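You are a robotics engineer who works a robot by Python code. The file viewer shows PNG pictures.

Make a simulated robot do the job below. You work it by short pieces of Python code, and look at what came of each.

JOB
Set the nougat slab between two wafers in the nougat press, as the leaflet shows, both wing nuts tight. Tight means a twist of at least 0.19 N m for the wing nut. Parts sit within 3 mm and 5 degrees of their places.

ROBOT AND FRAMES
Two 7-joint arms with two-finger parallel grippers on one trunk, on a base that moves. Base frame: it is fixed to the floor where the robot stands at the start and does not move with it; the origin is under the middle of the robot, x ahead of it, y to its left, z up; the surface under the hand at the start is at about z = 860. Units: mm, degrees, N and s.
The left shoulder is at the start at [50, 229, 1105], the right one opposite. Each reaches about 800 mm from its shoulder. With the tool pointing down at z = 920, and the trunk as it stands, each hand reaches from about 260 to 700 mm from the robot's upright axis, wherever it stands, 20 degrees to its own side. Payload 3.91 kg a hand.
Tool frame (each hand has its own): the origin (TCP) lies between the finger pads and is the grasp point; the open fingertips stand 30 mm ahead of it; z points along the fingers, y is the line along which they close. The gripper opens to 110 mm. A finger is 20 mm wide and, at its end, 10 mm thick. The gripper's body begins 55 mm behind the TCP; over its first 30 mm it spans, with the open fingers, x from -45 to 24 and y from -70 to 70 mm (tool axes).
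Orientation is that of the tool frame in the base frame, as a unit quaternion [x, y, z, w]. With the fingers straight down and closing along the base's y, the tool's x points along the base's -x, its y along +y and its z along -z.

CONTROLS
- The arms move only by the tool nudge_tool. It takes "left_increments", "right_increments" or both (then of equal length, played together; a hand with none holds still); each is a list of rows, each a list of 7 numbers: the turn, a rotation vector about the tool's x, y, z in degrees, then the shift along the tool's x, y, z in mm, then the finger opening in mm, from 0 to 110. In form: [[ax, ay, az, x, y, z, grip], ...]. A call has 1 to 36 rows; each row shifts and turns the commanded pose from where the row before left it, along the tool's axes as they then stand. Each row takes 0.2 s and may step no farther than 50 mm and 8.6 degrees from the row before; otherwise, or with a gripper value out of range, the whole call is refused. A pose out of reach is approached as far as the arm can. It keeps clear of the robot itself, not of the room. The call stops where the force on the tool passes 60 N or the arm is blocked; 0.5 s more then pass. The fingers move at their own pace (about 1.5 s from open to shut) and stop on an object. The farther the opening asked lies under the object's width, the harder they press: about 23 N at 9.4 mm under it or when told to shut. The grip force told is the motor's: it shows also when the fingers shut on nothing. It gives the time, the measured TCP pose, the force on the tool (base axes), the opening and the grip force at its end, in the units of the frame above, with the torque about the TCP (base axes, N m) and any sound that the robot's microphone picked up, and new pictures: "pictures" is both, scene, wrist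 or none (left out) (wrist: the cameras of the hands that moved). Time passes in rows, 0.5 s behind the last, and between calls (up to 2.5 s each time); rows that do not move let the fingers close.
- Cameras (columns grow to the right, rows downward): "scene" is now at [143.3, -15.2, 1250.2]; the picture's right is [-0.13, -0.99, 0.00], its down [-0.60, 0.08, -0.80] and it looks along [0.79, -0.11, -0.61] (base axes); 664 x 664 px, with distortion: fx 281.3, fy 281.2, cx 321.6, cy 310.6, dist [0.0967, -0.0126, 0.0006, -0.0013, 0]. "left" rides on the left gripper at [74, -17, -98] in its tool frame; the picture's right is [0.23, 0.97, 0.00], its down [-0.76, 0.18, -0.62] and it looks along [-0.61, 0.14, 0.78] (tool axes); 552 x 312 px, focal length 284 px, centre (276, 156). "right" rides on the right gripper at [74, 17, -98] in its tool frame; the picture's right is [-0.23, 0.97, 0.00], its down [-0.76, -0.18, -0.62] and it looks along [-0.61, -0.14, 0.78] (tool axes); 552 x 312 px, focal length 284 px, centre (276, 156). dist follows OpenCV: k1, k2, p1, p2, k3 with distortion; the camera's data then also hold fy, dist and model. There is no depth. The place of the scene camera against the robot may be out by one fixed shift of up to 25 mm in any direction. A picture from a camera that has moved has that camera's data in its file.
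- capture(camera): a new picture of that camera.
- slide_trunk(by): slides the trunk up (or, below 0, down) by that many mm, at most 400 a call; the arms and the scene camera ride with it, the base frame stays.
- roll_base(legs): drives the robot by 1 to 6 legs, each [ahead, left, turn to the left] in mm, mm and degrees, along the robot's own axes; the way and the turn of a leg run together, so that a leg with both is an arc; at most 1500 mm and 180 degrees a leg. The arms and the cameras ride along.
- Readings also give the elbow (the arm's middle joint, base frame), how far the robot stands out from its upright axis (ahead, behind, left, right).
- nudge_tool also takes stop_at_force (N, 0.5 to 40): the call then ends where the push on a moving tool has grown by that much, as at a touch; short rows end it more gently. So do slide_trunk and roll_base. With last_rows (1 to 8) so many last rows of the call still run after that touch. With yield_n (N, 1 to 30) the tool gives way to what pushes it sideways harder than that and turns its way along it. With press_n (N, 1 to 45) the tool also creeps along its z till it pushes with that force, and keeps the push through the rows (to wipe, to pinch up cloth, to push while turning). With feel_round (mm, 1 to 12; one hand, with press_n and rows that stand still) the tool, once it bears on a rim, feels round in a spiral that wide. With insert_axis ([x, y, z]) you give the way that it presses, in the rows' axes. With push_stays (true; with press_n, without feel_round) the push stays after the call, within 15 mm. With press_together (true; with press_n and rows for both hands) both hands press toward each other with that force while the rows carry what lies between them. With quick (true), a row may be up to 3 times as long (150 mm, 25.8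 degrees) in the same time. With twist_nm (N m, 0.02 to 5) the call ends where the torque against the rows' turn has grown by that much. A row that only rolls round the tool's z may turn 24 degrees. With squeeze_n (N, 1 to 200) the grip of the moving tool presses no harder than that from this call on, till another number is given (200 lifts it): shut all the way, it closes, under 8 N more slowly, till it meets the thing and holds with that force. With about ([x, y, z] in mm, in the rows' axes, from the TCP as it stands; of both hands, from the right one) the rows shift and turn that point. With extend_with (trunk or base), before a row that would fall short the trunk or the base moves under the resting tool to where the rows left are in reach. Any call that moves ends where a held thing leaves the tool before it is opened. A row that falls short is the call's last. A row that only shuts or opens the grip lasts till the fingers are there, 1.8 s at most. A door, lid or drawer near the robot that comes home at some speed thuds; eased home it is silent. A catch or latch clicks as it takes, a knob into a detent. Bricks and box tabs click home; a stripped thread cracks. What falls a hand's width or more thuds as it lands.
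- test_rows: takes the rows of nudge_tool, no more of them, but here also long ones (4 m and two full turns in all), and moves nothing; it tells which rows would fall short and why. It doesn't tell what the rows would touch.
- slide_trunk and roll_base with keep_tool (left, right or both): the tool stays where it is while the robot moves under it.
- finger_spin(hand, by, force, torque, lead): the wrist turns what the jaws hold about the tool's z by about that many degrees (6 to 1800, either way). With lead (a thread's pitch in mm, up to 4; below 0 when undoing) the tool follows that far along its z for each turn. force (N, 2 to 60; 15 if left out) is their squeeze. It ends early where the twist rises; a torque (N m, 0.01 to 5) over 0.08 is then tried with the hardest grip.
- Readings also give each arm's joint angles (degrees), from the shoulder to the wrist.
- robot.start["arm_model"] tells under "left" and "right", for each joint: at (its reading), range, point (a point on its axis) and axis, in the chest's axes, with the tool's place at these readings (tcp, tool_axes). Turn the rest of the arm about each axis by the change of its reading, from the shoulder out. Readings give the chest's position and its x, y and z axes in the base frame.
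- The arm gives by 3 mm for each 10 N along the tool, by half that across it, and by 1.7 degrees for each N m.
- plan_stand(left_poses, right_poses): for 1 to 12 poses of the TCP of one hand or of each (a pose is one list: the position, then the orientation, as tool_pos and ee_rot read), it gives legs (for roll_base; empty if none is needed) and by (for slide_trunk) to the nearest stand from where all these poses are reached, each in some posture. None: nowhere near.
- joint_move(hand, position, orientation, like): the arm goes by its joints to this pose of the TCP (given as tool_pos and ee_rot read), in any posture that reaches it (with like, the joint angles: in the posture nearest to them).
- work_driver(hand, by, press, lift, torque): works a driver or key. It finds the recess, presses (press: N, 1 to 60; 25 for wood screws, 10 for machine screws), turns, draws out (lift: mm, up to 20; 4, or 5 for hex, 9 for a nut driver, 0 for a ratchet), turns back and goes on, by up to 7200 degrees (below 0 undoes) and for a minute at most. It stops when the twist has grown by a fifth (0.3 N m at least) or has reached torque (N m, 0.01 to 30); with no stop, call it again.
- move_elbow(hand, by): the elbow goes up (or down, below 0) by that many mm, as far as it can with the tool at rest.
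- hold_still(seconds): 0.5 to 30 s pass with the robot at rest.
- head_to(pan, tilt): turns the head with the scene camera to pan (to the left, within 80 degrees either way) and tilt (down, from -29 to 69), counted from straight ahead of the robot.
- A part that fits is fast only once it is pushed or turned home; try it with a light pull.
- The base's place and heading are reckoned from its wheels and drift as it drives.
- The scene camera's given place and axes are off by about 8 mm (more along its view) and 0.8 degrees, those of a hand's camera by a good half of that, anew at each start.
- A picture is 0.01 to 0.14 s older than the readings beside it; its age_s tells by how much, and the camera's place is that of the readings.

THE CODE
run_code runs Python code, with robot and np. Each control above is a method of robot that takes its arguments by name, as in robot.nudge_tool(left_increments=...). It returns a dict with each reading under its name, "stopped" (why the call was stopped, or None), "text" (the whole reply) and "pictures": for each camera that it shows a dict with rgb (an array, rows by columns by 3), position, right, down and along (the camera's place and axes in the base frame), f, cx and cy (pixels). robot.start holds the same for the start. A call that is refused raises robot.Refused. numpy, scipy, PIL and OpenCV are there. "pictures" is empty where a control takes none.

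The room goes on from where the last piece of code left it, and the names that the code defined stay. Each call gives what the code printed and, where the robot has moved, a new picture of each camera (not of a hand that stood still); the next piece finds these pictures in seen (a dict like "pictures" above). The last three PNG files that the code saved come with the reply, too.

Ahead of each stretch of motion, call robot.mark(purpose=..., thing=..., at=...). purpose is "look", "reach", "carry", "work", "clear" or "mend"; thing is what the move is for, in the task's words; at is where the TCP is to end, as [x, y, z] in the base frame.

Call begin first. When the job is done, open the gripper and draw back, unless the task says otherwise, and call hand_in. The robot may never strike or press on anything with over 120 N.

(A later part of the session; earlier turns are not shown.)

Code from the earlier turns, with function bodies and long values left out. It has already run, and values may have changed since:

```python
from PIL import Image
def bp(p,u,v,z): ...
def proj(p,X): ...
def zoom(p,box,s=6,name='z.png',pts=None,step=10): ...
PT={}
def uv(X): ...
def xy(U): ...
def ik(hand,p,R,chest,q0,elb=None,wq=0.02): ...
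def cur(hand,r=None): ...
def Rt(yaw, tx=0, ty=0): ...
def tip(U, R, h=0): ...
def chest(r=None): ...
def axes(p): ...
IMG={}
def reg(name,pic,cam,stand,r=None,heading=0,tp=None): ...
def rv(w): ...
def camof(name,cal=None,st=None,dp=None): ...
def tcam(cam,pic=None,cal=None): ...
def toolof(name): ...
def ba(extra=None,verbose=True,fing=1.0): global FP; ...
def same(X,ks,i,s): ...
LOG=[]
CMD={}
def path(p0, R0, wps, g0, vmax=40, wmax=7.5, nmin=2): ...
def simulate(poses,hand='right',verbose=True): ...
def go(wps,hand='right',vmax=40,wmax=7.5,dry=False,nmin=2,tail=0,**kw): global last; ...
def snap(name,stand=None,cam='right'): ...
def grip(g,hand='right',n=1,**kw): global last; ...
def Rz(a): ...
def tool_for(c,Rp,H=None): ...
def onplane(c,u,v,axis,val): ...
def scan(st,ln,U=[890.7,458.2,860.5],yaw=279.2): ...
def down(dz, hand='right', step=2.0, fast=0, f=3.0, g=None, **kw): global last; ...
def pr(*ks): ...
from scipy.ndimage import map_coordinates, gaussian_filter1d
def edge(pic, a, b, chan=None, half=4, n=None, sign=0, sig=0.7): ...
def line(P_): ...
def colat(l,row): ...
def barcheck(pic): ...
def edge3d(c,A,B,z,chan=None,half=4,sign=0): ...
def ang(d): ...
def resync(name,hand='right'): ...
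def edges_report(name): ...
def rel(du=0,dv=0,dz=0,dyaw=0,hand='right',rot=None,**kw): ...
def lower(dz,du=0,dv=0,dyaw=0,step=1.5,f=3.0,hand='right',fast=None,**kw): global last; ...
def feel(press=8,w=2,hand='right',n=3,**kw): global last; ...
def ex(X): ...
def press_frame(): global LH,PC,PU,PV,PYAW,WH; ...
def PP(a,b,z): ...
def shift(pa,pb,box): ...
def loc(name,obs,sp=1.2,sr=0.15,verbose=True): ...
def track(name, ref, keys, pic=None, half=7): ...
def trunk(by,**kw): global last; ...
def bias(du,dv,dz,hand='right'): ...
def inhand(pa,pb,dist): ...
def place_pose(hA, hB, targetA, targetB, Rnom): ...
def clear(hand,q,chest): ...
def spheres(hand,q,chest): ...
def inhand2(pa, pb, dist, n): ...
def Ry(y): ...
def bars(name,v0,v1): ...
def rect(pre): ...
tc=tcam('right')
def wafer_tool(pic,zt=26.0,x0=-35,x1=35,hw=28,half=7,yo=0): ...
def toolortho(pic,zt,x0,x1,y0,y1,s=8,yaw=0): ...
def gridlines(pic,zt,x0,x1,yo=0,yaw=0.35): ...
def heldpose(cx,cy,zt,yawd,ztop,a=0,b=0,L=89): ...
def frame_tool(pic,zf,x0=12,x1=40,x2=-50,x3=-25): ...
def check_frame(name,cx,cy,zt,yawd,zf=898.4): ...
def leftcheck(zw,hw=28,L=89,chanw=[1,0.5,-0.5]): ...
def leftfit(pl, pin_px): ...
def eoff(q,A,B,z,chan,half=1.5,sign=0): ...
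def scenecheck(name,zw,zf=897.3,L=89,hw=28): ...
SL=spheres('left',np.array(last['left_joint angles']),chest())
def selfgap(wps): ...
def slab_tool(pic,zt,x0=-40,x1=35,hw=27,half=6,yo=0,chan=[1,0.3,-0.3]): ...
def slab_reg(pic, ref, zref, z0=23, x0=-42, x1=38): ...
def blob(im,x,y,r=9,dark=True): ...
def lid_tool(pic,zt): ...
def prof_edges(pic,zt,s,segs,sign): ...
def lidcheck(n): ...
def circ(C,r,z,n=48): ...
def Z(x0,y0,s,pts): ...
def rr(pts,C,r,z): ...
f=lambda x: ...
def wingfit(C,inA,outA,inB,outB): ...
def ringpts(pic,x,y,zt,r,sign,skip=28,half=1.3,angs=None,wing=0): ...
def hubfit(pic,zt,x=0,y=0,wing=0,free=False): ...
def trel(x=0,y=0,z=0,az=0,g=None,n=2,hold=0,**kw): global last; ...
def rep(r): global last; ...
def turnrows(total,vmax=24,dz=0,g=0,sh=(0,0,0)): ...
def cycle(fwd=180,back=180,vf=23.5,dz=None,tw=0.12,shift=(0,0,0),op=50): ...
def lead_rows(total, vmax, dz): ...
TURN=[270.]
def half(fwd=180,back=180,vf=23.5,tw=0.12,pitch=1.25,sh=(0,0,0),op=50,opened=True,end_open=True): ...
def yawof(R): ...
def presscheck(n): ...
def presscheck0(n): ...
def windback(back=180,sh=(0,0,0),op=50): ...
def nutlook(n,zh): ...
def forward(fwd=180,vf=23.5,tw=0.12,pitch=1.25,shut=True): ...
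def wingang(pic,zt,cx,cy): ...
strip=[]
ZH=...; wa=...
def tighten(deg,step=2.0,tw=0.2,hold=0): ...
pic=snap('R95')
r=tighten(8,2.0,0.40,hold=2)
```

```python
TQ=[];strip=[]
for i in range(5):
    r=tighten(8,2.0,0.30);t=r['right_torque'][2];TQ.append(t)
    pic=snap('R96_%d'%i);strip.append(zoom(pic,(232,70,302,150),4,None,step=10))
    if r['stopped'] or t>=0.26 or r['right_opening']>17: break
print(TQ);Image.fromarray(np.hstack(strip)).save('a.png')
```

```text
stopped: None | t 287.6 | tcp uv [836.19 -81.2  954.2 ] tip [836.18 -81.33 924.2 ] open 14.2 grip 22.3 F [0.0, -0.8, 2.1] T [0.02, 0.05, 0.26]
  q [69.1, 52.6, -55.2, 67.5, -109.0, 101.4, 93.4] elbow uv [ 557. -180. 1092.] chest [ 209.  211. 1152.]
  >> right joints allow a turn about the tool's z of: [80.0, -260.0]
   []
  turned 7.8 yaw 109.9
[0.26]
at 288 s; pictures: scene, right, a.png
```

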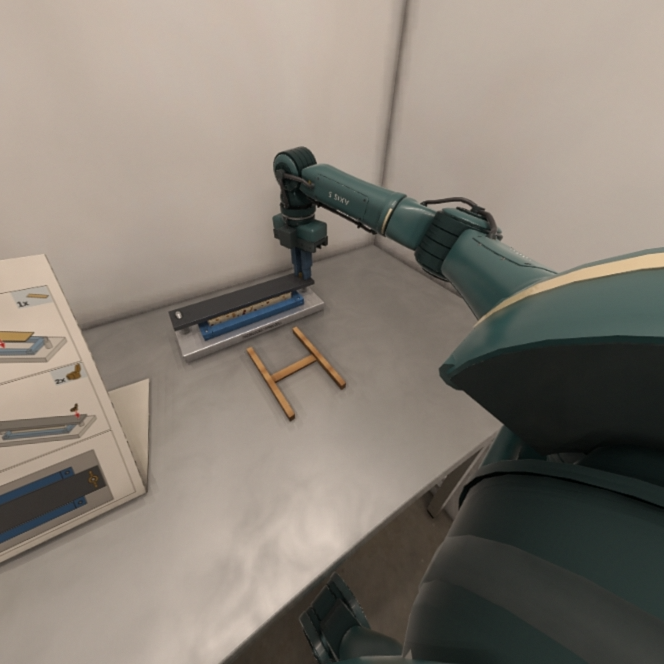

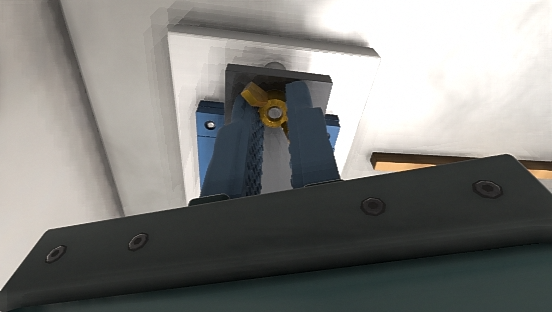

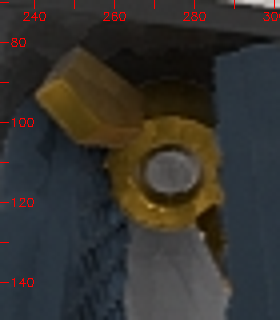

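```python
ts=[]
for i in range(3):
    r=robot.hold_still(seconds=0.5);last=r;ts.append(r['right_torque'][2])
print(ts,[l for l in r['text'].split('\n') if 'right_' in l and ('mean' in l or 'torque' in l or 'opening' in l)])
```

```text
[0.11, 0.07, 0.08] ['right_mean force: [0.52, -0.68, 3.05]', 'right_torque: [0.05, -0.01, 0.08]', 'right_opening: 14.2']
at 289 s; pictures: scene
```

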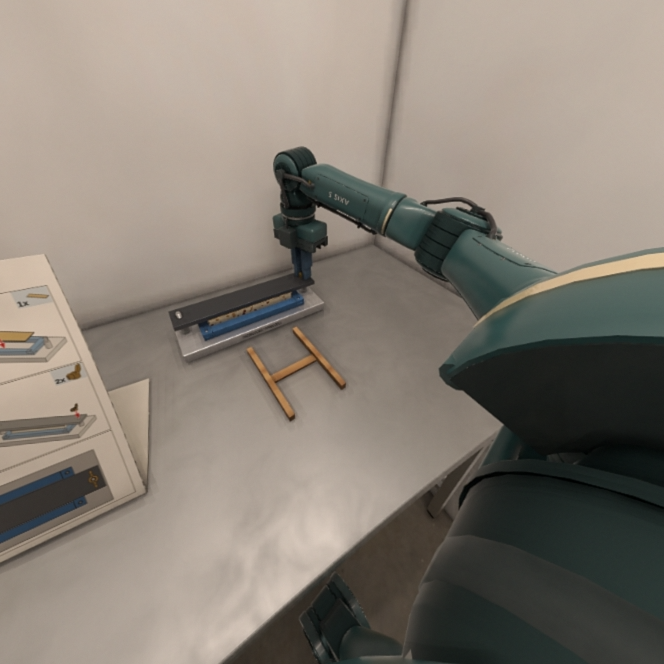

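```python
pic=snap('R97');ims=[]
for n_ in('R94_1','R95','R96_0','R97'):
    p,R=toolof(n_);print(n_,round(yawof(R),2),uv(p));ims.append(zoom(IMG[n_]['pic'],(238,76,292,130),10,None,step=5))
Image.fromarray(np.vstack([np.hstack(ims[:2]),np.hstack(ims[2:])])).save('a.png')
def wingang2(name,zh=931.3):
    pic=IMG[name]['pic'];p,R=toolof(name);zt=22.6;h=hubfit(pic,zt,-0.5,0.2)
    im=pic['rgb'].astype(float);Y=(im[...,0]-im[...,2])/(im[...,0]+im[...,2]+10);out=[]
    q=dict(tc)
    for r_ in(15,16,17,18,19):
        A=np.arange(-75,15,0.1);P_=np.stack([h[0]+r_*np.cos(np.radians(A)),h[1]+r_*np.sin(np.radians(A)),0*A+zt-10],1);U=proj(tc,P_)
        g=gaussian_filter1d(map_coordinates(im[...,0],[U[:,1],U[:,0]],order=1),8,order=1);out.append(A[np.argmax(g)]+np.degrees(2/r_))
    return np.round(out,1),h[:2]
for n_ in('R94_0','R94_1','R95','R96_0','R97'):
    w,h=wingang2(n_);print(n_,w,h,'abs',round(yawof(toolof(n_)[1])-np.median(w),1))
print(last['right_joint angles'])
```

```text
R94_1 152.94 [835.66 -81.16 954.02]
R95 125.04 [836.12 -81.09 954.27]
R96_0 109.92 [835.73 -80.93 954.14]
R97 109.53 [835.59 -80.82 954.23]
R94_0 [0.2 0.5 0.1 0.7 0.3] [-0.23  0.05] abs 114.7
R94_1 [-21.6 -21.3 -21.5 -21.6 -21.6] [-0.89  0.1 ] abs 174.5
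R95 [-23.  -22.8 -22.5 -23.1 -22.8] [-1.33 -0.07] abs 147.8
R96_0 [-25.7 -25.7 -25.3 -25.3 -25.1] [-0.97  0.04] abs 135.2
R97 [-25.5 -25.7 -25.3 -25.1 -24.9] [-0.97  0.01] abs 134.8
[69.1, 52.6, -55.1, 67.5, -109.0, 101.4, 93.8]
at 289 s; pictures: a.png
```

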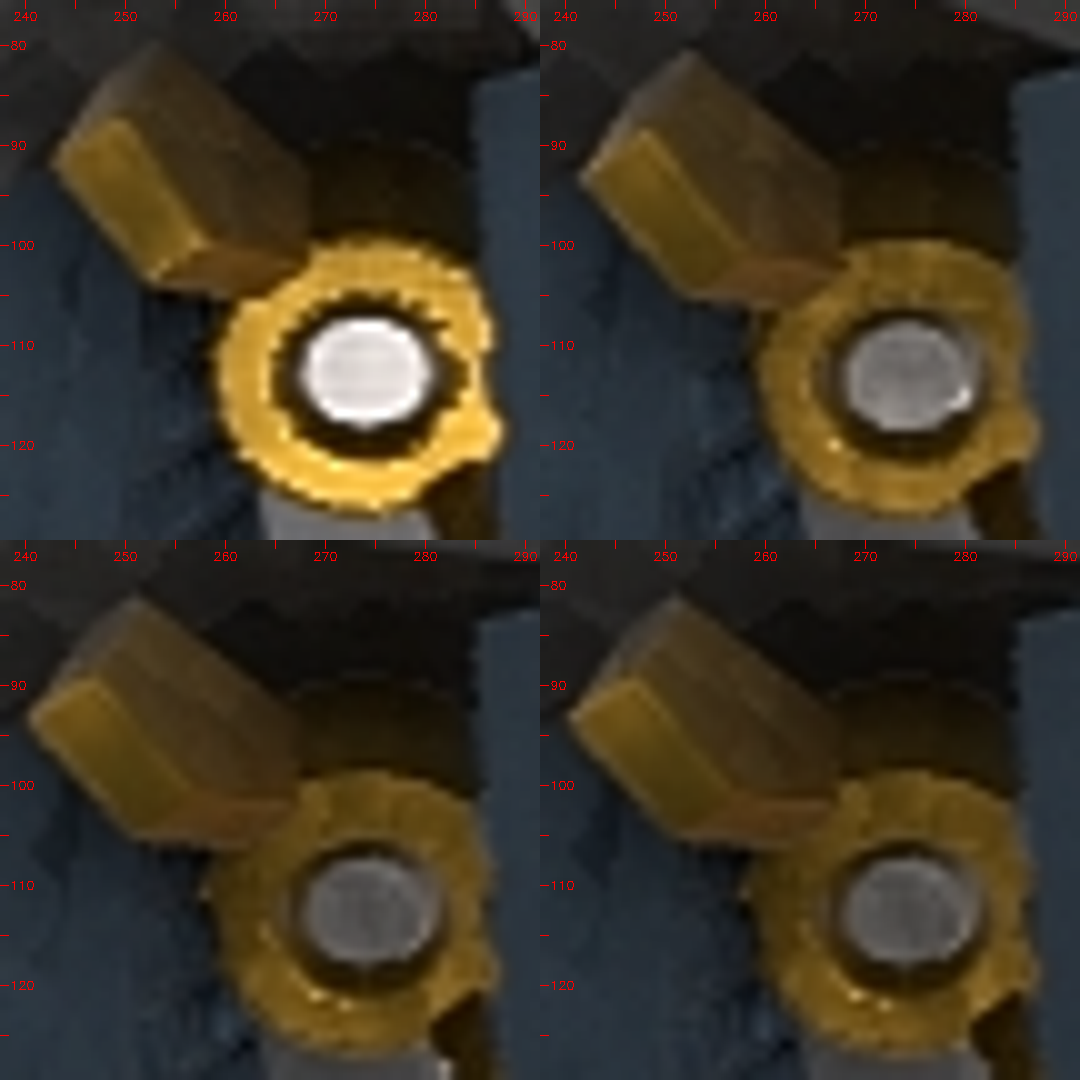

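```python
r=tighten(4.5,1.5,0.34)
pic=snap('R98');w,h=wingang2('R98');print(w,'abs',round(yawof(toolof('R98')[1])-np.median(w),1))
```

```text
stopped: None | t 290.3 | tcp uv [836.19 -81.2  954.2 ] tip [836.12 -81.3  924.2 ] open 14.2 grip 23.2 F [0.4, -0.3, -0.2] T [0.02, -0.01, 0.23]
  q [68.9, 52.5, -54.8, 67.6, -109.1, 101.5, 97.9] elbow uv [ 558. -179. 1091.] chest [ 209.  211. 1152.]
  >> right joints allow a turn about the tool's z of: [70.0, -270.0]
   []
  turned 4.1 yaw 105.4
[-25.9 -25.7 -25.4 -25.3 -25.5] abs 131.0
at 290 s; pictures: scene, right
```

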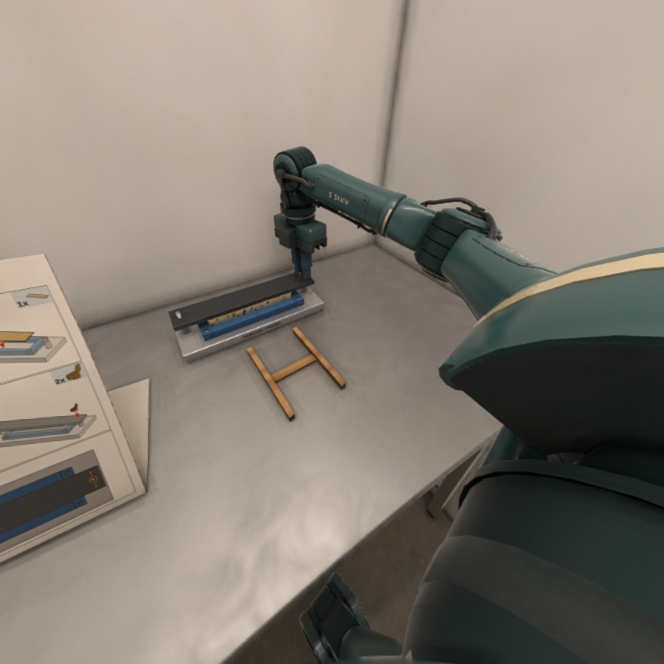

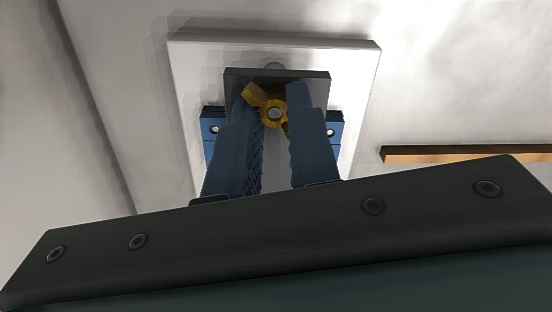

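```python
r=tighten(10,2.0,0.30)
pic=snap('R99');w,h=wingang2('R99');print(w,'abs',round(yawof(toolof('R99')[1])-np.median(w),1))
```

```text
stopped: None | t 291.7 | tcp uv [836.19 -81.2  954.2 ] tip [836.11 -81.29 924.2 ] open 14.4 grip 23.0 F [-3.4, 2.0, 0.7] T [-0.03, -0.03, 0.26]
  q [68.6, 52.2, -54.1, 67.3, -109.6, 101.9, 107.6] elbow uv [ 558. -181. 1091.] chest [ 208.  211. 1152.]
  >> right joints allow a turn about the tool's z of: [60.0, -280.0]
   []
  turned 9.9 yaw 95.5
[-26.7 -26.5 -26.1 -26.1 -25.7] abs 121.6
at 292 s; pictures: scene, right
```

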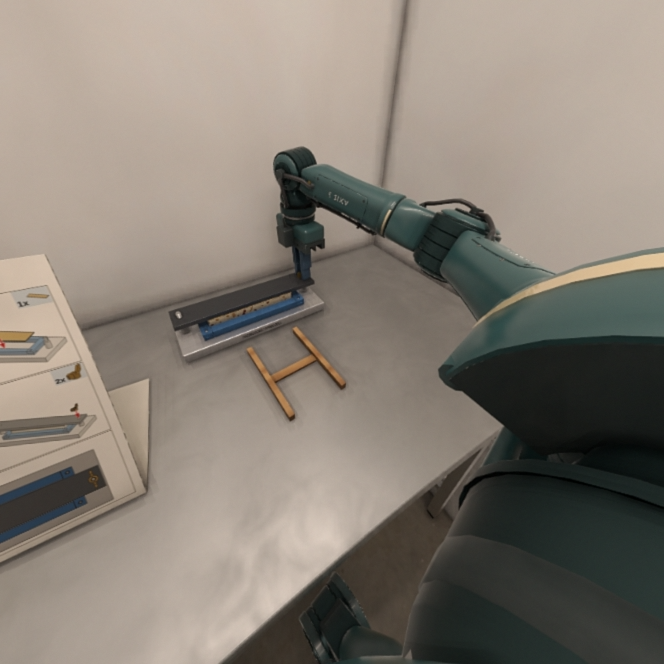

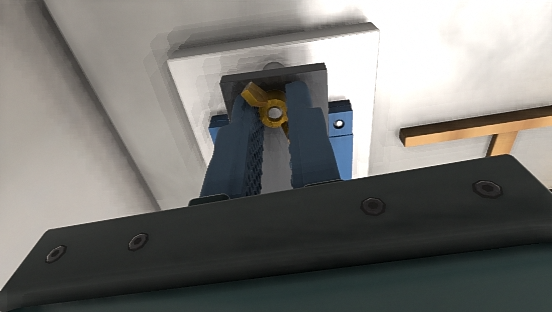

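```python
N2=np.array([533.5,-335.3]);R2=Rt(266.8);OPEN=36
robot.mark(purpose='clear',thing='first wing nut',at=(cur('right')[0]+[0,0,35]).tolist())
p,R=cur('right');CMD['right']=(p,R,0.)
wps=[(p+[0,0,26],R,36),(tip([815,-90,968],Rt(108)),Rt(108),36),(tip([690,-185,968],Rt(185)),Rt(185),36),(tip([565,-285,940],Rt(252)),Rt(252),36),(tip([533.5,-311,912],R2),R2,36)]
go(wps+[(tip([533.5,-335.3,890],R2),R2,36),(tip([533.5,-335.3,862],R2),R2,36)],vmax=40,wmax=8,dry=True)
go(wps,vmax=40,wmax=8,dry=True)
print([(uv(np.array(r_['right_tool_pos'])).round().tolist(),uv(np.array(r_['right_elbow'])).round().tolist(),r_['stands out']) for r_,_ in LOG[-16:-8]])
```

```text
sim: n 26 err 0.0 end q [ 62. 119. -90. 104. -82.  63. -90.] {'leaf': 321, 'back': 74, 'rw': 22, 'lw': 713, 'tab': 1}
every row is in reach
sim: n 25 err 0.0 end q [ 64. 123. -82. 110. -81.  72. -86.] {'leaf': 321, 'back': 74, 'rw': 40, 'lw': 713, 'tab': 51}
every row is in reach
[([834.0, 54.0, 979.0], [595.0, -127.0, 1125.0], [627.0, 295.0, 376.0, 489.0]), ([834.0, 52.0, 970.0], [596.0, -129.0, 1123.0], [627.0, 295.0, 376.0, 490.0]), ([835.0, 52.0, 966.0], [594.0, -126.0, 1119.0], [628.0, 295.0, 376.0, 488.0]), ([834.0, 52.0, 944.0], [595.0, -128.0, 1112.0], [628.0, 295.0, 376.0, 488.0]), ([834.0, 52.0, 944.0], [593.0, -126.0, 1113.0], [628.0, 295.0, 376.0, 488.0]), ([521.0, -218.0, 945.0], [238.0, -296.0, 1201.0], [459.0, 295.0, 377.0, 557.0]), ([521.0, -217.0, 905.0], [250.0, -298.0, 1199.0], [459.0, 295.0, 377.0, 561.0]), ([520.0, -217.0, 894.0], [256.0, -299.0, 1200.0], [459.0, 295.0, 377.0, 564.0])]
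at 292 s; pictures: scene
```

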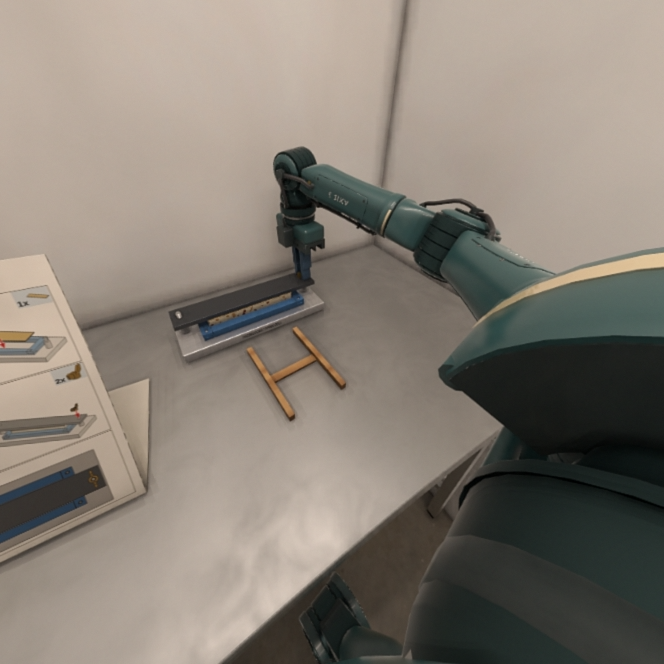

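```python
r=grip(36,n=1)
pic=snap('R100');w,h=wingang2('R100');print(w,'abs',round(yawof(toolof('R100')[1])-np.median(w),1));zoom(pic,(205,30,365,170),6,'b.png',step=10)
robot.mark(purpose='reach',thing='second wing nut',at=tip([533.5,-335.3,862],R2).tolist())
go(wps,vmax=40,wmax=8,tail=1);print(last['stands out'])
pic=snap('R101');Image.fromarray(pic['rgb']).resize((1104,624),Image.BICUBIC).save('a.png')
ps=snap('S101',cam='scene');zoom(ps,(160,245,330,365),7,'c.png');print(presscheck0('S101'))
```

```text
stopped: None | t 292.9 | tcp uv [836.1  -81.31 954.2 ] tip [836.03 -81.4  924.2 ] open 36.4 grip 0.0 F [0.3, -1.2, 0.2] T [-0.02, -0.01, -0.01]
  q [68.6, 52.3, -54.1, 67.4, -109.6, 101.9, 107.9] elbow uv [ 556. -179. 1091.] chest [ 209.  211. 1152.]
  >> right joints allow a turn about the tool's z of: [60.0, -280.0]
[-26.3 -25.8 -25.8 -25.6 -25.6] abs 121.1
stopped: None | t 298.3 | tcp uv [ 529.57 -307.5   939.  ] tip [ 529.82 -307.41  909.  ] open 36.4 grip 0.0 F [-0.3, -0.6, 0.9] T [0.01, -0.02, -0.01]
  q [61.4, 124.1, -82.4, 111.2, -80.6, 68.8, -85.5] elbow uv [ 247. -293. 1230.] chest [ 209.  211. 1154.]
  >> right joints allow a turn about the tool's z of: [260.0, -80.0]
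  meas-cmd uv [-3.93  3.5  -3.  ] rot [ 0.18 -0.48 -0.8 ]
[459.0, 295.0, 377.0, 629.0]
[-47.93, -68.17, -67.61, 149.54]
at 298 s; pictures: scene, right, b.png, a.png, c.png
```

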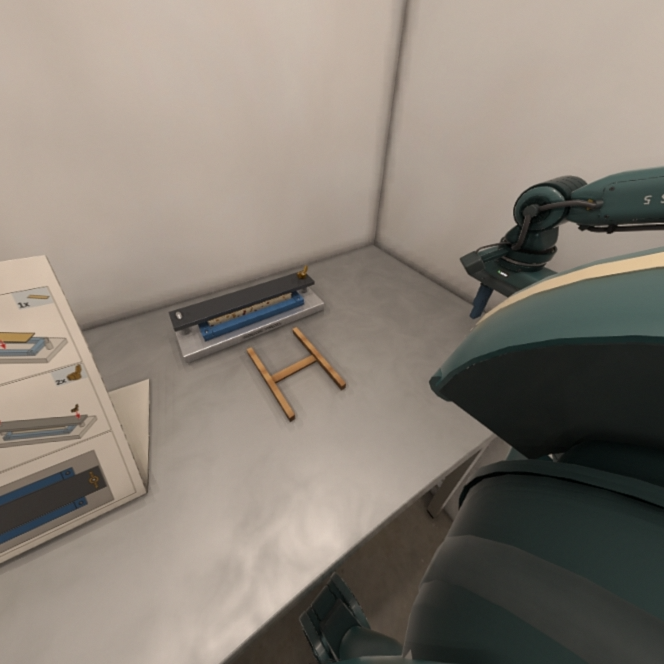

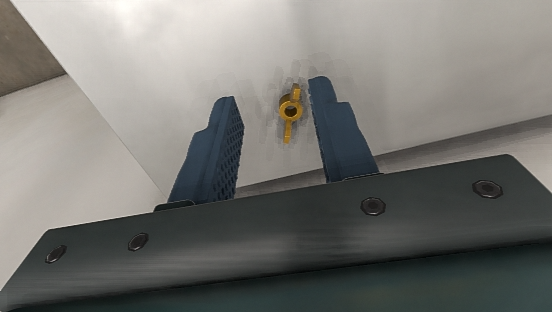

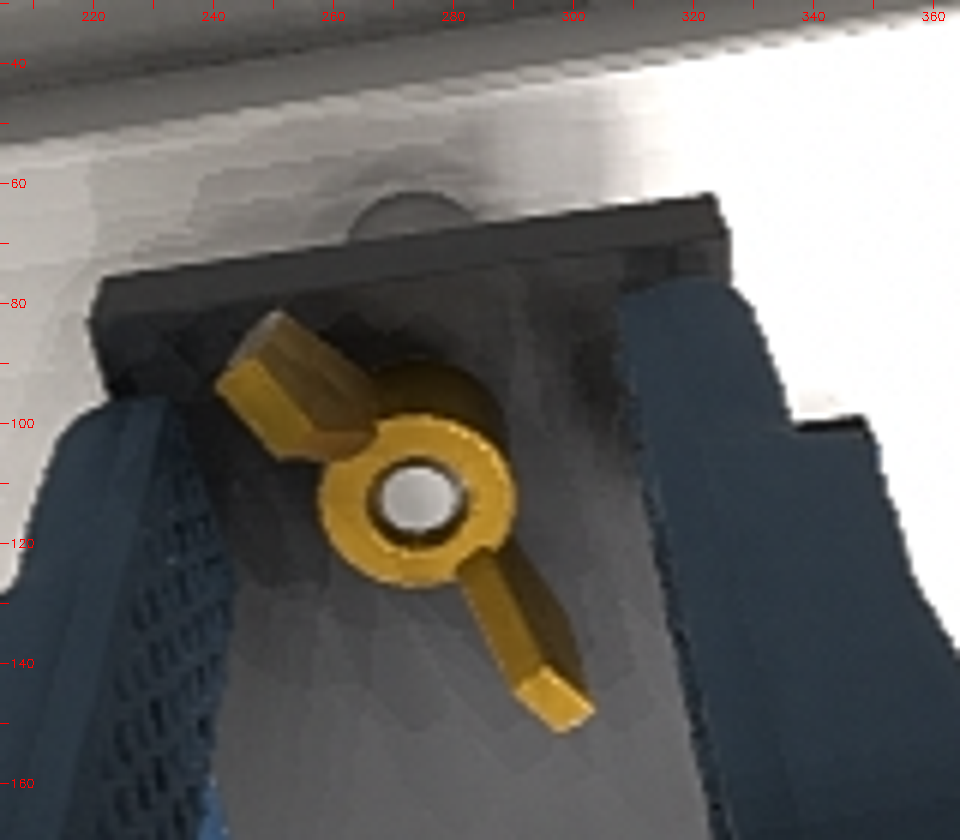

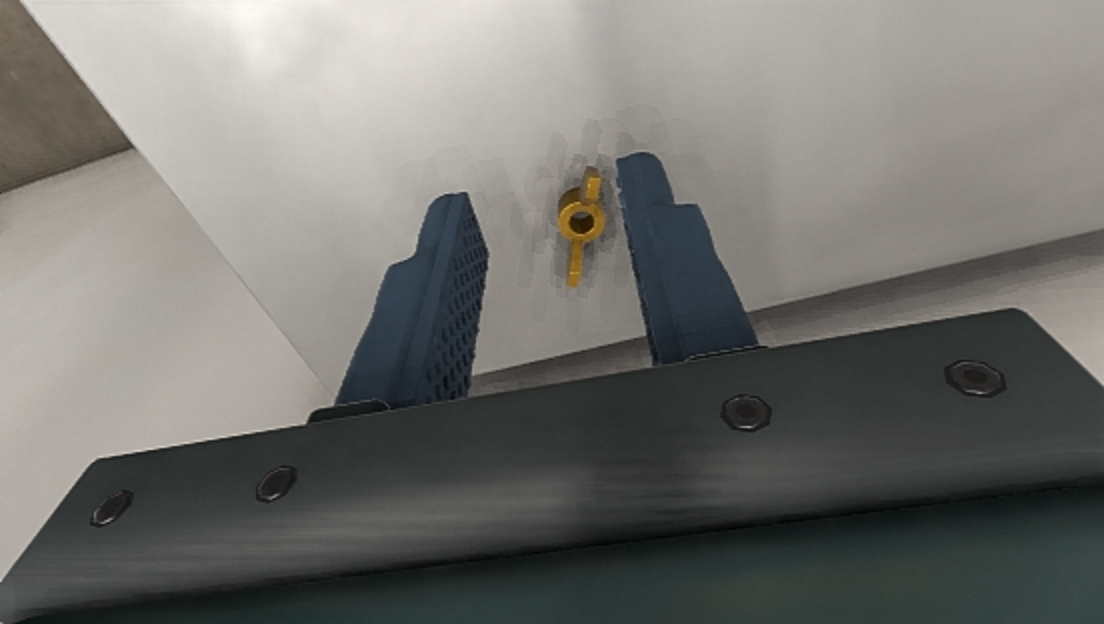

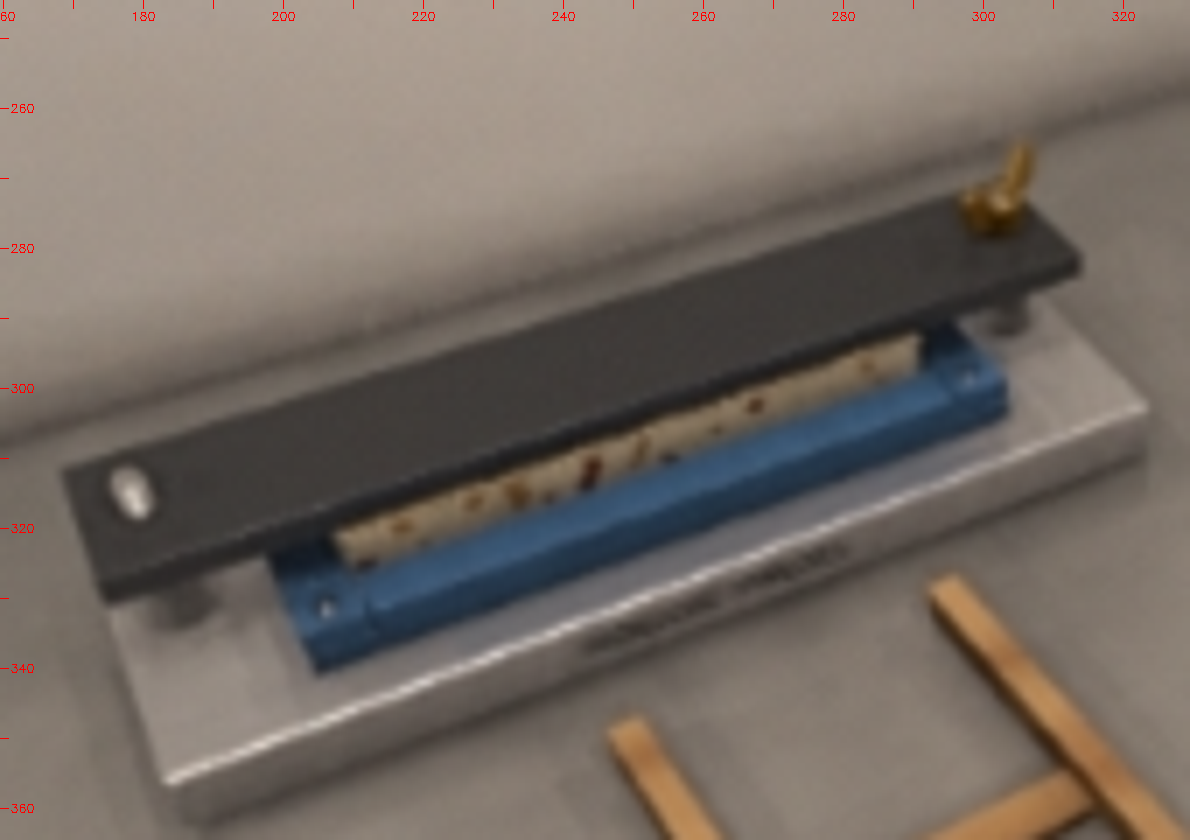

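```python
pic=IMG['R101']['pic'];c=camof('R101');p,R=toolof('R101');zt=p[2]-870.3
h0=onplane(tc,290.8,110.8,2,zt);h=hubfit(pic,zt,h0[0],h0[1]);X=uv(p+R.apply([h[0],h[1],zt]));print(h,X,'table edge',uv(bp(c,480,135.5,859.7)),uv(bp(c,280,180,859.7)))
N2=X[:2];tgt=N2*0.5+np.array([533.5,-335.3])*0.5;print(tgt)
go([(tip([tgt[0]+0.5,tgt[1]+3,895],R2),R2,34),(tip([tgt[0]+0.8,tgt[1]-0.5,875],R2),R2,30)],vmax=9)
lower(10,step=2,f=3);print(last['stands out'])
pic,off=nutlook('R102',870.3);zoom(pic,(215,60,345,190),7,'a.png',step=10);print(yawof(toolof('R102')[1]))
```

```text
[-27.52   5.12   4.31   0.1 ] [ 533.11 -334.72  870.27] table edge [ 667.67 -405.67  859.7 ] [ 505.57 -404.17  859.7 ]
[ 533.3  -335.01]
stopped: None | t 300.3 | tcp uv [ 530.49 -331.93  904.5 ] tip [ 530.66 -331.93  874.5 ] open 30.4 grip 0.0 F [0.3, 0.7, 0.1] T [-0.06, 0.03, -0.02]
  q [60.7, 120.9, -88.2, 105.1, -81.0, 63.4, -89.4] elbow uv [ 261. -297. 1224.] chest [ 209.  211. 1154.]
  >> right joints allow a turn about the tool's z of: [350.0, -80.0]
  meas-cmd uv [-3.61  3.57 -0.5 ] rot [ 0.01 -0.32 -0.89]
stopped: None | t 301.5 | tcp uv [ 530.21 -332.08  895.1 ] tip [ 530.38 -332.07  865.1 ] open 30.4 grip 0.0 F [0.7, 0.1, 0.4] T [-0.02, 0.0, 0.01]
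  q [60.4, 120.1, -89.4, 104.9, -81.4, 61.9, -89.1] elbow uv [ 265. -296. 1222.] chest [ 209.  211. 1154.]
  >> right joints allow a turn about the tool's z of: [260.0, -80.0]
[459.0, 295.0, 377.0, 653.0]
R102 tcp [ 530.76 -331.74  895.  ] zt 24.7 hub [-2.48  2.75  4.34  0.06] nut-tool uv [ 2.57 -2.67] nut [ 533.48 -334.42  870.32]
265.95954546543675
at 302 s; pictures: scene, right, a.png
```

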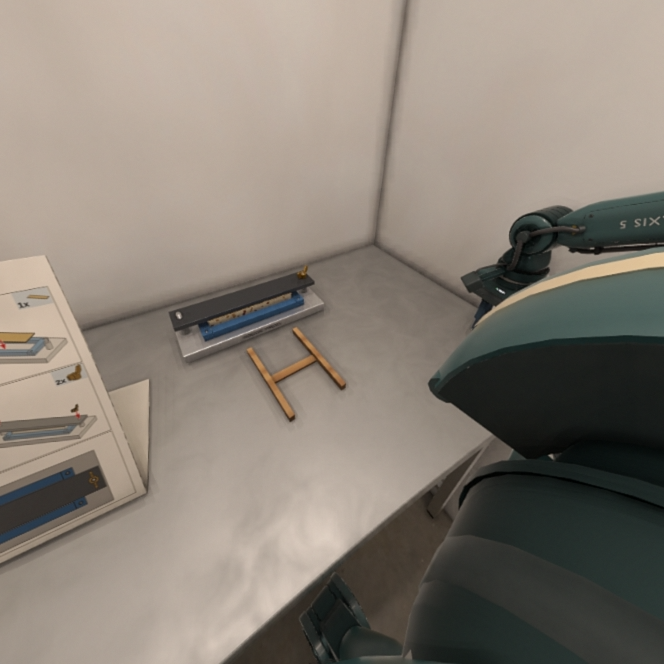

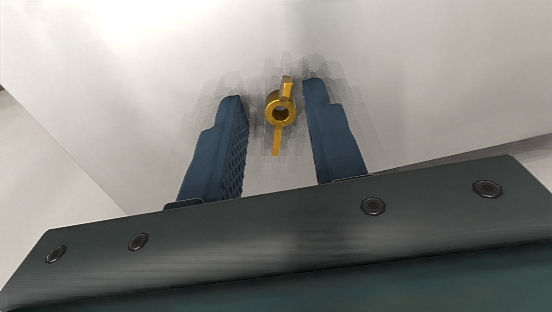

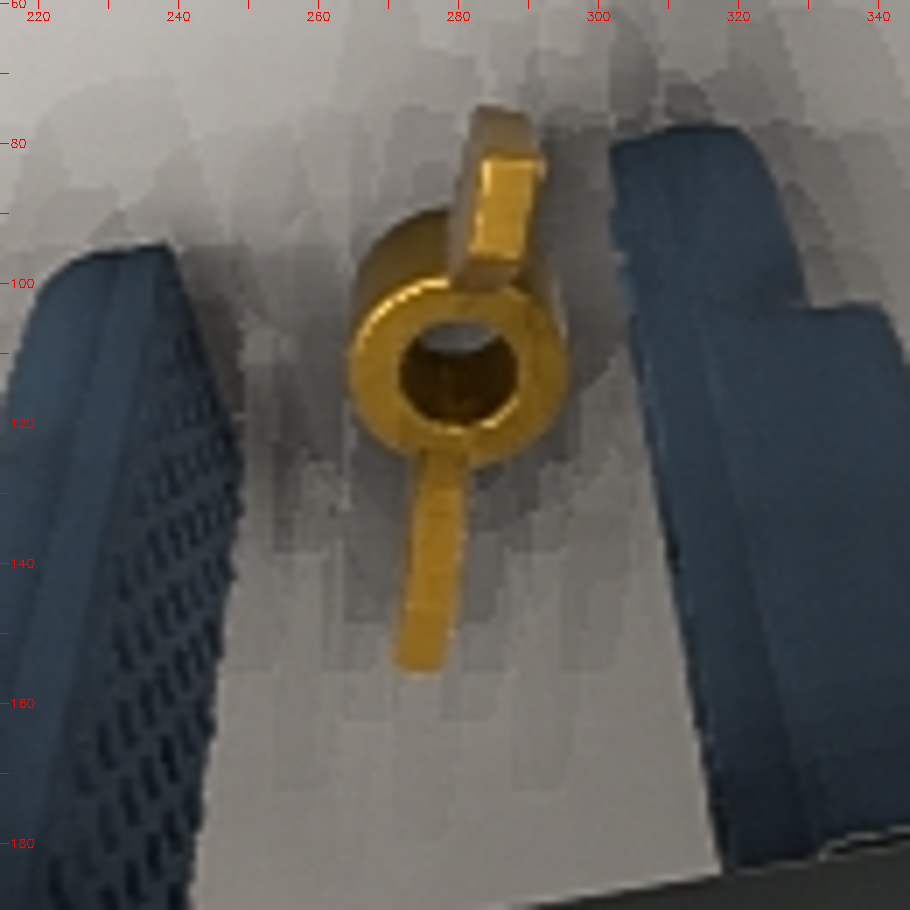

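```python
trel(-2.2,2.4,2.2,g=23,n=3,hold=1)
pic,off=nutlook('R103',870.3);print(last['stands out'])
```

```text
stopped: None | t 302.4 | tcp uv [ 533.76 -334.18  891.4 ] tip [ 533.93 -334.17  861.4 ] open 23.1 grip 0.1 F [0.1, 0.0, 0.2] T [-0.04, 0.01, -0.01]
  q [60.3, 119.2, -89.6, 103.9, -81.3, 61.6, -89.2] elbow uv [ 271. -297. 1222.] chest [ 209.  211. 1154.]
  >> right joints allow a turn about the tool's z of: [260.0, -80.0]
R103 tcp [ 533.65 -333.7   891.11] zt 20.8 hub [-1.08 -0.61  4.3   0.06] nut-tool uv [-0.69 -1.03] nut [ 533.06 -334.73  870.3 ]
[459.0, 295.0, 377.0, 656.0]
at 302 s; pictures: scene, right
```

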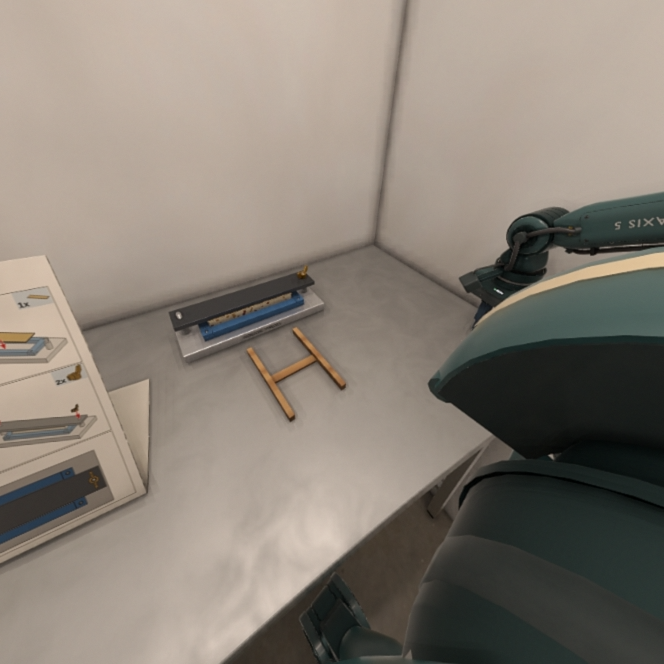

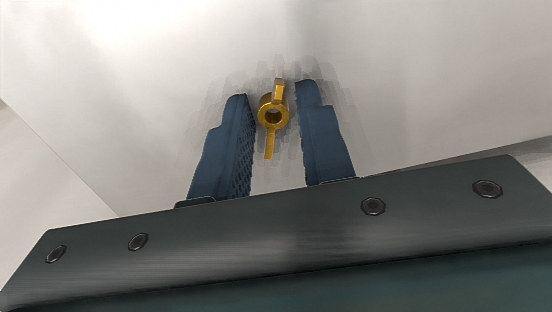

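```python
p,R,g=CMD['right']
r=robot.nudge_tool(right_increments=[[0,0,0,-0.9,-0.2,-0.3,20.],[0,0,0,0,0,0,20.],[0,0,0,0,0,0,0.]]);rep(r);CMD['right']=(p+R.apply([-0.9,-0.2,-0.3]),R,0.)
pic,off=nutlook('R104',870.3);zoom(pic,(215,60,345,190),7,'a.png',step=10)
SLs=uv(PT['stL']);OPEN=16;p,R,g=CMD['right']
for yaw in(360,385):
    RS=Rt(yaw)
    wps=[(p+xy([0,1,18]),R,0),(tip([555,-295,925],Rt(268)),Rt(268),0),(tip([680,-90,965],Rt(300)),Rt(300),0),(tip([805,135,972],Rt(yaw-12)),Rt(yaw-12),0),(tip([SLs[0],SLs[1],969],RS),RS,0),(tip([SLs[0],SLs[1],930],RS),RS,0)]
    go(wps,vmax=40,dry=True)
q=np.array([82,30,-75,60,-97,97,-140.])
for yaw in range(385,60,-25):
    q,e=ik('right',tip([SLs[0],SLs[1],925],Rt(yaw)),Rt(yaw),chest(),q);S=spheres('right',q,chest());d=np.linalg.norm(S[:,None,:3]-SL[None,:,:3],axis=2)-S[:,3:4]-SL[None,:,3]
    print(yaw,q.round(),round(e,1),clear('right',q,chest()),'left hand',d.min().round())
```

```text
stopped: None | t 303.4 | tcp uv [ 534.3 -334.4  891.7] tip [ 534.47 -334.39  861.7 ] open 14.0 grip 23.0 F [0.1, -0.3, -0.2] T [-0.01, 0.01, 0.0]
  q [60.3, 119.3, -89.7, 103.8, -81.3, 61.6, -89.4] elbow uv [ 271. -297. 1222.] chest [ 209.  211. 1154.]
  >> right joints allow a turn about the tool's z of: [360.0, -80.0]
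   ['right_mean force: [0.14, 0.13, 0.03]']
R104 tcp [ 533.93 -334.05  891.52] zt 21.2 hub [-0.28  0.2   4.5   0.19] nut-tool uv [ 0.18 -0.29] nut [ 534.23 -334.34  870.3 ]
sim: n 20 err 0.0 end q [  82.   22.  -73.   59. -104.   97. -132.] {'leaf': 54, 'back': 91, 'rw': 19, 'lw': 530, 'tab': 13}
every row is in reach
sim: n 23 err 0.0 end q [  82.   22.  -73.   59. -104.   97. -157.] {'leaf': 77, 'back': 86, 'rw': 19, 'lw': 525, 'tab': 14}
every row is in reach
385 [  83.   23.  -78.   59. -100.   95. -156.] 0.0 {'leaf': np.float64(91.0), 'back': np.float64(86.0), 'rw': np.float64(318.0), 'lw': np.float64(525.0), 'tab': np.float64(64.0)} left hand 203.0
360 [  83.   23.  -77.   59. -101.   95. -131.] 0.0 {'leaf': np.float64(60.0), 'back': np.float64(91.0), 'rw': np.float64(318.0), 'lw': np.float64(530.0), 'tab': np.float64(64.0)} left hand 189.0
335 [  82.   23.  -76.   59. -102.   96. -107.] 0.0 {'leaf': np.float64(49.0), 'back': np.float64(86.0), 'rw': np.float64(318.0), 'lw': np.float64(514.0), 'tab': np.float64(64.0)} left hand 184.0
310 [  82.   23.  -75.   59. -103.   96.  -82.] 0.0 {'leaf': np.float64(65.0), 'back': np.float64(77.0), 'rw': np.float64(319.0), 'lw': np.float64(490.0), 'tab': np.float64(64.0)} left hand 196.0
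285 [  81.   22.  -73.   59. -104.   97.  -57.] 0.0 {'leaf': np.float64(92.0), 'back': np.float64(74.0), 'rw': np.float64(320.0), 'lw': np.float64(480.0), 'tab': np.float64(64.0)} left hand 203.0
260 [  80.   22.  -72.   59. -105.   98.  -32.] 0.0 {'leaf': np.float64(92.0), 'back': np.float64(75.0), 'rw': np.float64(320.0), 'lw': np.float64(486.0), 'tab': np.float64(64.0)} left hand 203.0
235 [  80.   22.  -70.   59. -107.   98.   -7.] 0.0 {'leaf': np.float64(92.0), 'back': np.float64(51.0), 'rw': np.float64(321.0), 'lw': np.float64(506.0), 'tab': np.float64(64.0)} left hand 203.0
210 [  79.   22.  -68.   59. -108.   99.   18.] 0.0 {'leaf': np.float64(92.0), 'back': np.float64(33.0), 'rw': np.float64(323.0), 'lw': np.float64(526.0), 'tab': np.float64(64.0)} left hand 203.0
185 [  78.   21.  -67.   59. -110.  100.   42.] 0.0 {'leaf': np.float64(91.0), 'back': np.float64(29.0), 'rw': np.float64(324.0), 'lw': np.float64(528.0), 'tab': np.float64(64.0)} left hand 203.0
160 [  77.   21.  -65.   59. -111.  101.   67.] 0.0 {'leaf': np.float64(91.0), 'back': np.float64(41.0), 'rw': np.float64(326.0), 'lw': np.float64(525.0), 'tab': np.float64(64.0)} left hand 203.0
135 [  76.   21.  -62.   59. -113.  102.   92.] 0.0 {'leaf': np.float64(91.0), 'back': np.float64(66.0), 'rw': np.float64(328.0), 'lw': np.float64(531.0), 'tab': np.float64(64.0)} left hand 202.0
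110 [  75.   20.  -60.   58. -115.  103.  116.] 0.0 {'leaf': np.float64(90.0), 'back': np.float64(74.0), 'rw': np.float64(330.0), 'lw': np.float64(538.0), 'tab': np.float64(64.0)} left hand 202.0
85 [  74.   19.  -58.   58. -118.  104.  140.] 0.0 {'leaf': np.float64(90.0), 'back': np.float64(76.0), 'rw': np.float64(332.0), 'lw': np.float64(543.0), 'tab': np.float64(64.0)} left hand 202.0
at 303 s; pictures: scene, right, a.png
```

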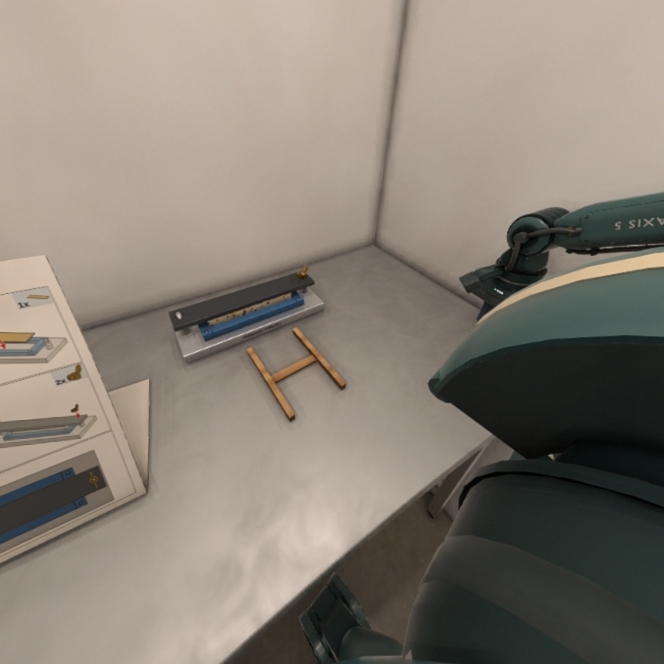

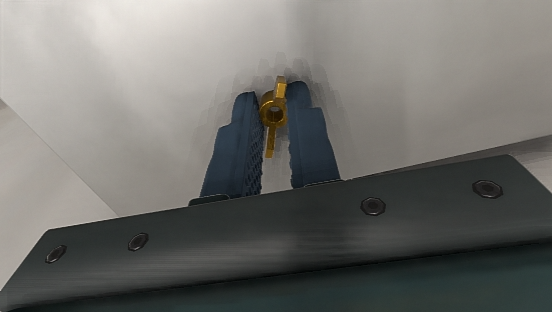

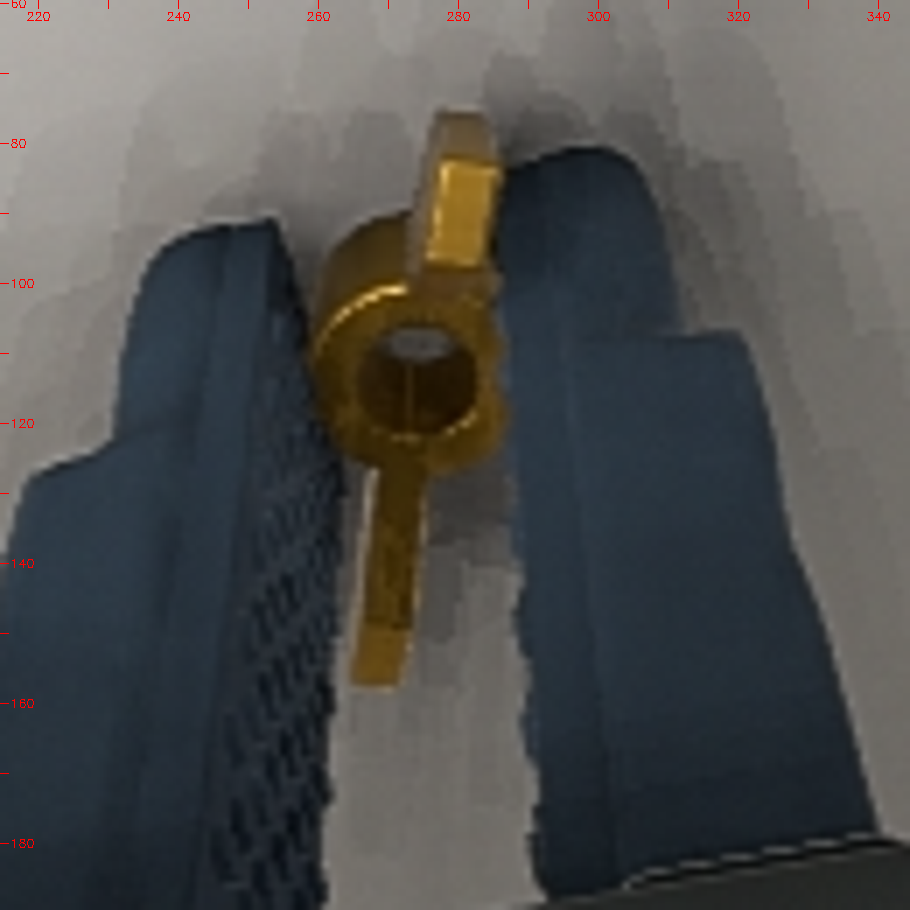

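```python
RS=Rt(375);p,R,g=CMD['right']
robot.mark(purpose='carry',thing='second wing nut',at=tip([SLs[0],SLs[1],929],RS).tolist())
wps=[(p+xy([-1,3,18]),R,0),(tip([555,-290,925],Rt(268)),Rt(268),0),(tip([680,-90,965],Rt(305)),Rt(305),0),(tip([805,135,972],Rt(363)),Rt(363),0),(tip([SLs[0],SLs[1],969],RS),RS,0)]
go(wps,vmax=40,wmax=8)
go([(tip([SLs[0],SLs[1],960],RS),RS,0)],vmax=3,tail=1)
pic=snap('R105');p,R=toolof('R105');print(uv(p),hubfit(pic,21.2,-0.3,0.2))
Image.fromarray(pic['rgb']).resize((1104,624),Image.BICUBIC).save('a.png')
c=camof('R105');U=proj(c,[PT['stL'],xy([SLs[0],SLs[1],920.3])]);print(U);zoom(pic,(245,50,305,130),12,'b.png',pts=U,step=5);0
```

```text
stopped: None | t 307.7 | tcp uv [840.97 185.14 997.7 ] tip [841.09 185.16 967.7 ] open 14.0 grip 23.1 F [-0.2, 1.1, -0.3] T [-0.03, 0.0, 0.01]
  q [85.7, 21.2, -71.7, 55.6, -103.0, 101.2, -147.7] elbow uv [ 621.  -19. 1132.] chest [ 210.  211. 1148.]
  >> right joints allow a turn about the tool's z of: [320.0, -20.0]
  meas-cmd uv [ 7.14  0.88 -1.3 ] rot [ 0.05 -0.22 -0.77]
stopped: None | t 309.2 | tcp uv [839.01 184.74 990.4 ] tip [839.13 184.77 960.4 ] open 14.0 grip 22.2 F [0.0, -0.1, -0.5] T [-0.04, -0.01, 0.02]
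  q [85.0, 21.5, -71.9, 56.4, -103.2, 100.7, -147.1] elbow uv [ 627.  -21. 1128.] chest [ 210.  211. 1148.]
  >> right joints allow a turn about the tool's z of: [320.0, -20.0]
  meas-cmd uv [5.18 0.48 0.4 ] rot [ 0.05 -0.22 -0.88]
[838.89 185.19 990.25] [-0.89  0.33  3.96  0.1 ]
[[272.11  72.77]
 [272.2   65.77]]
at 309 s; pictures: scene, right, a.png, b.png
```

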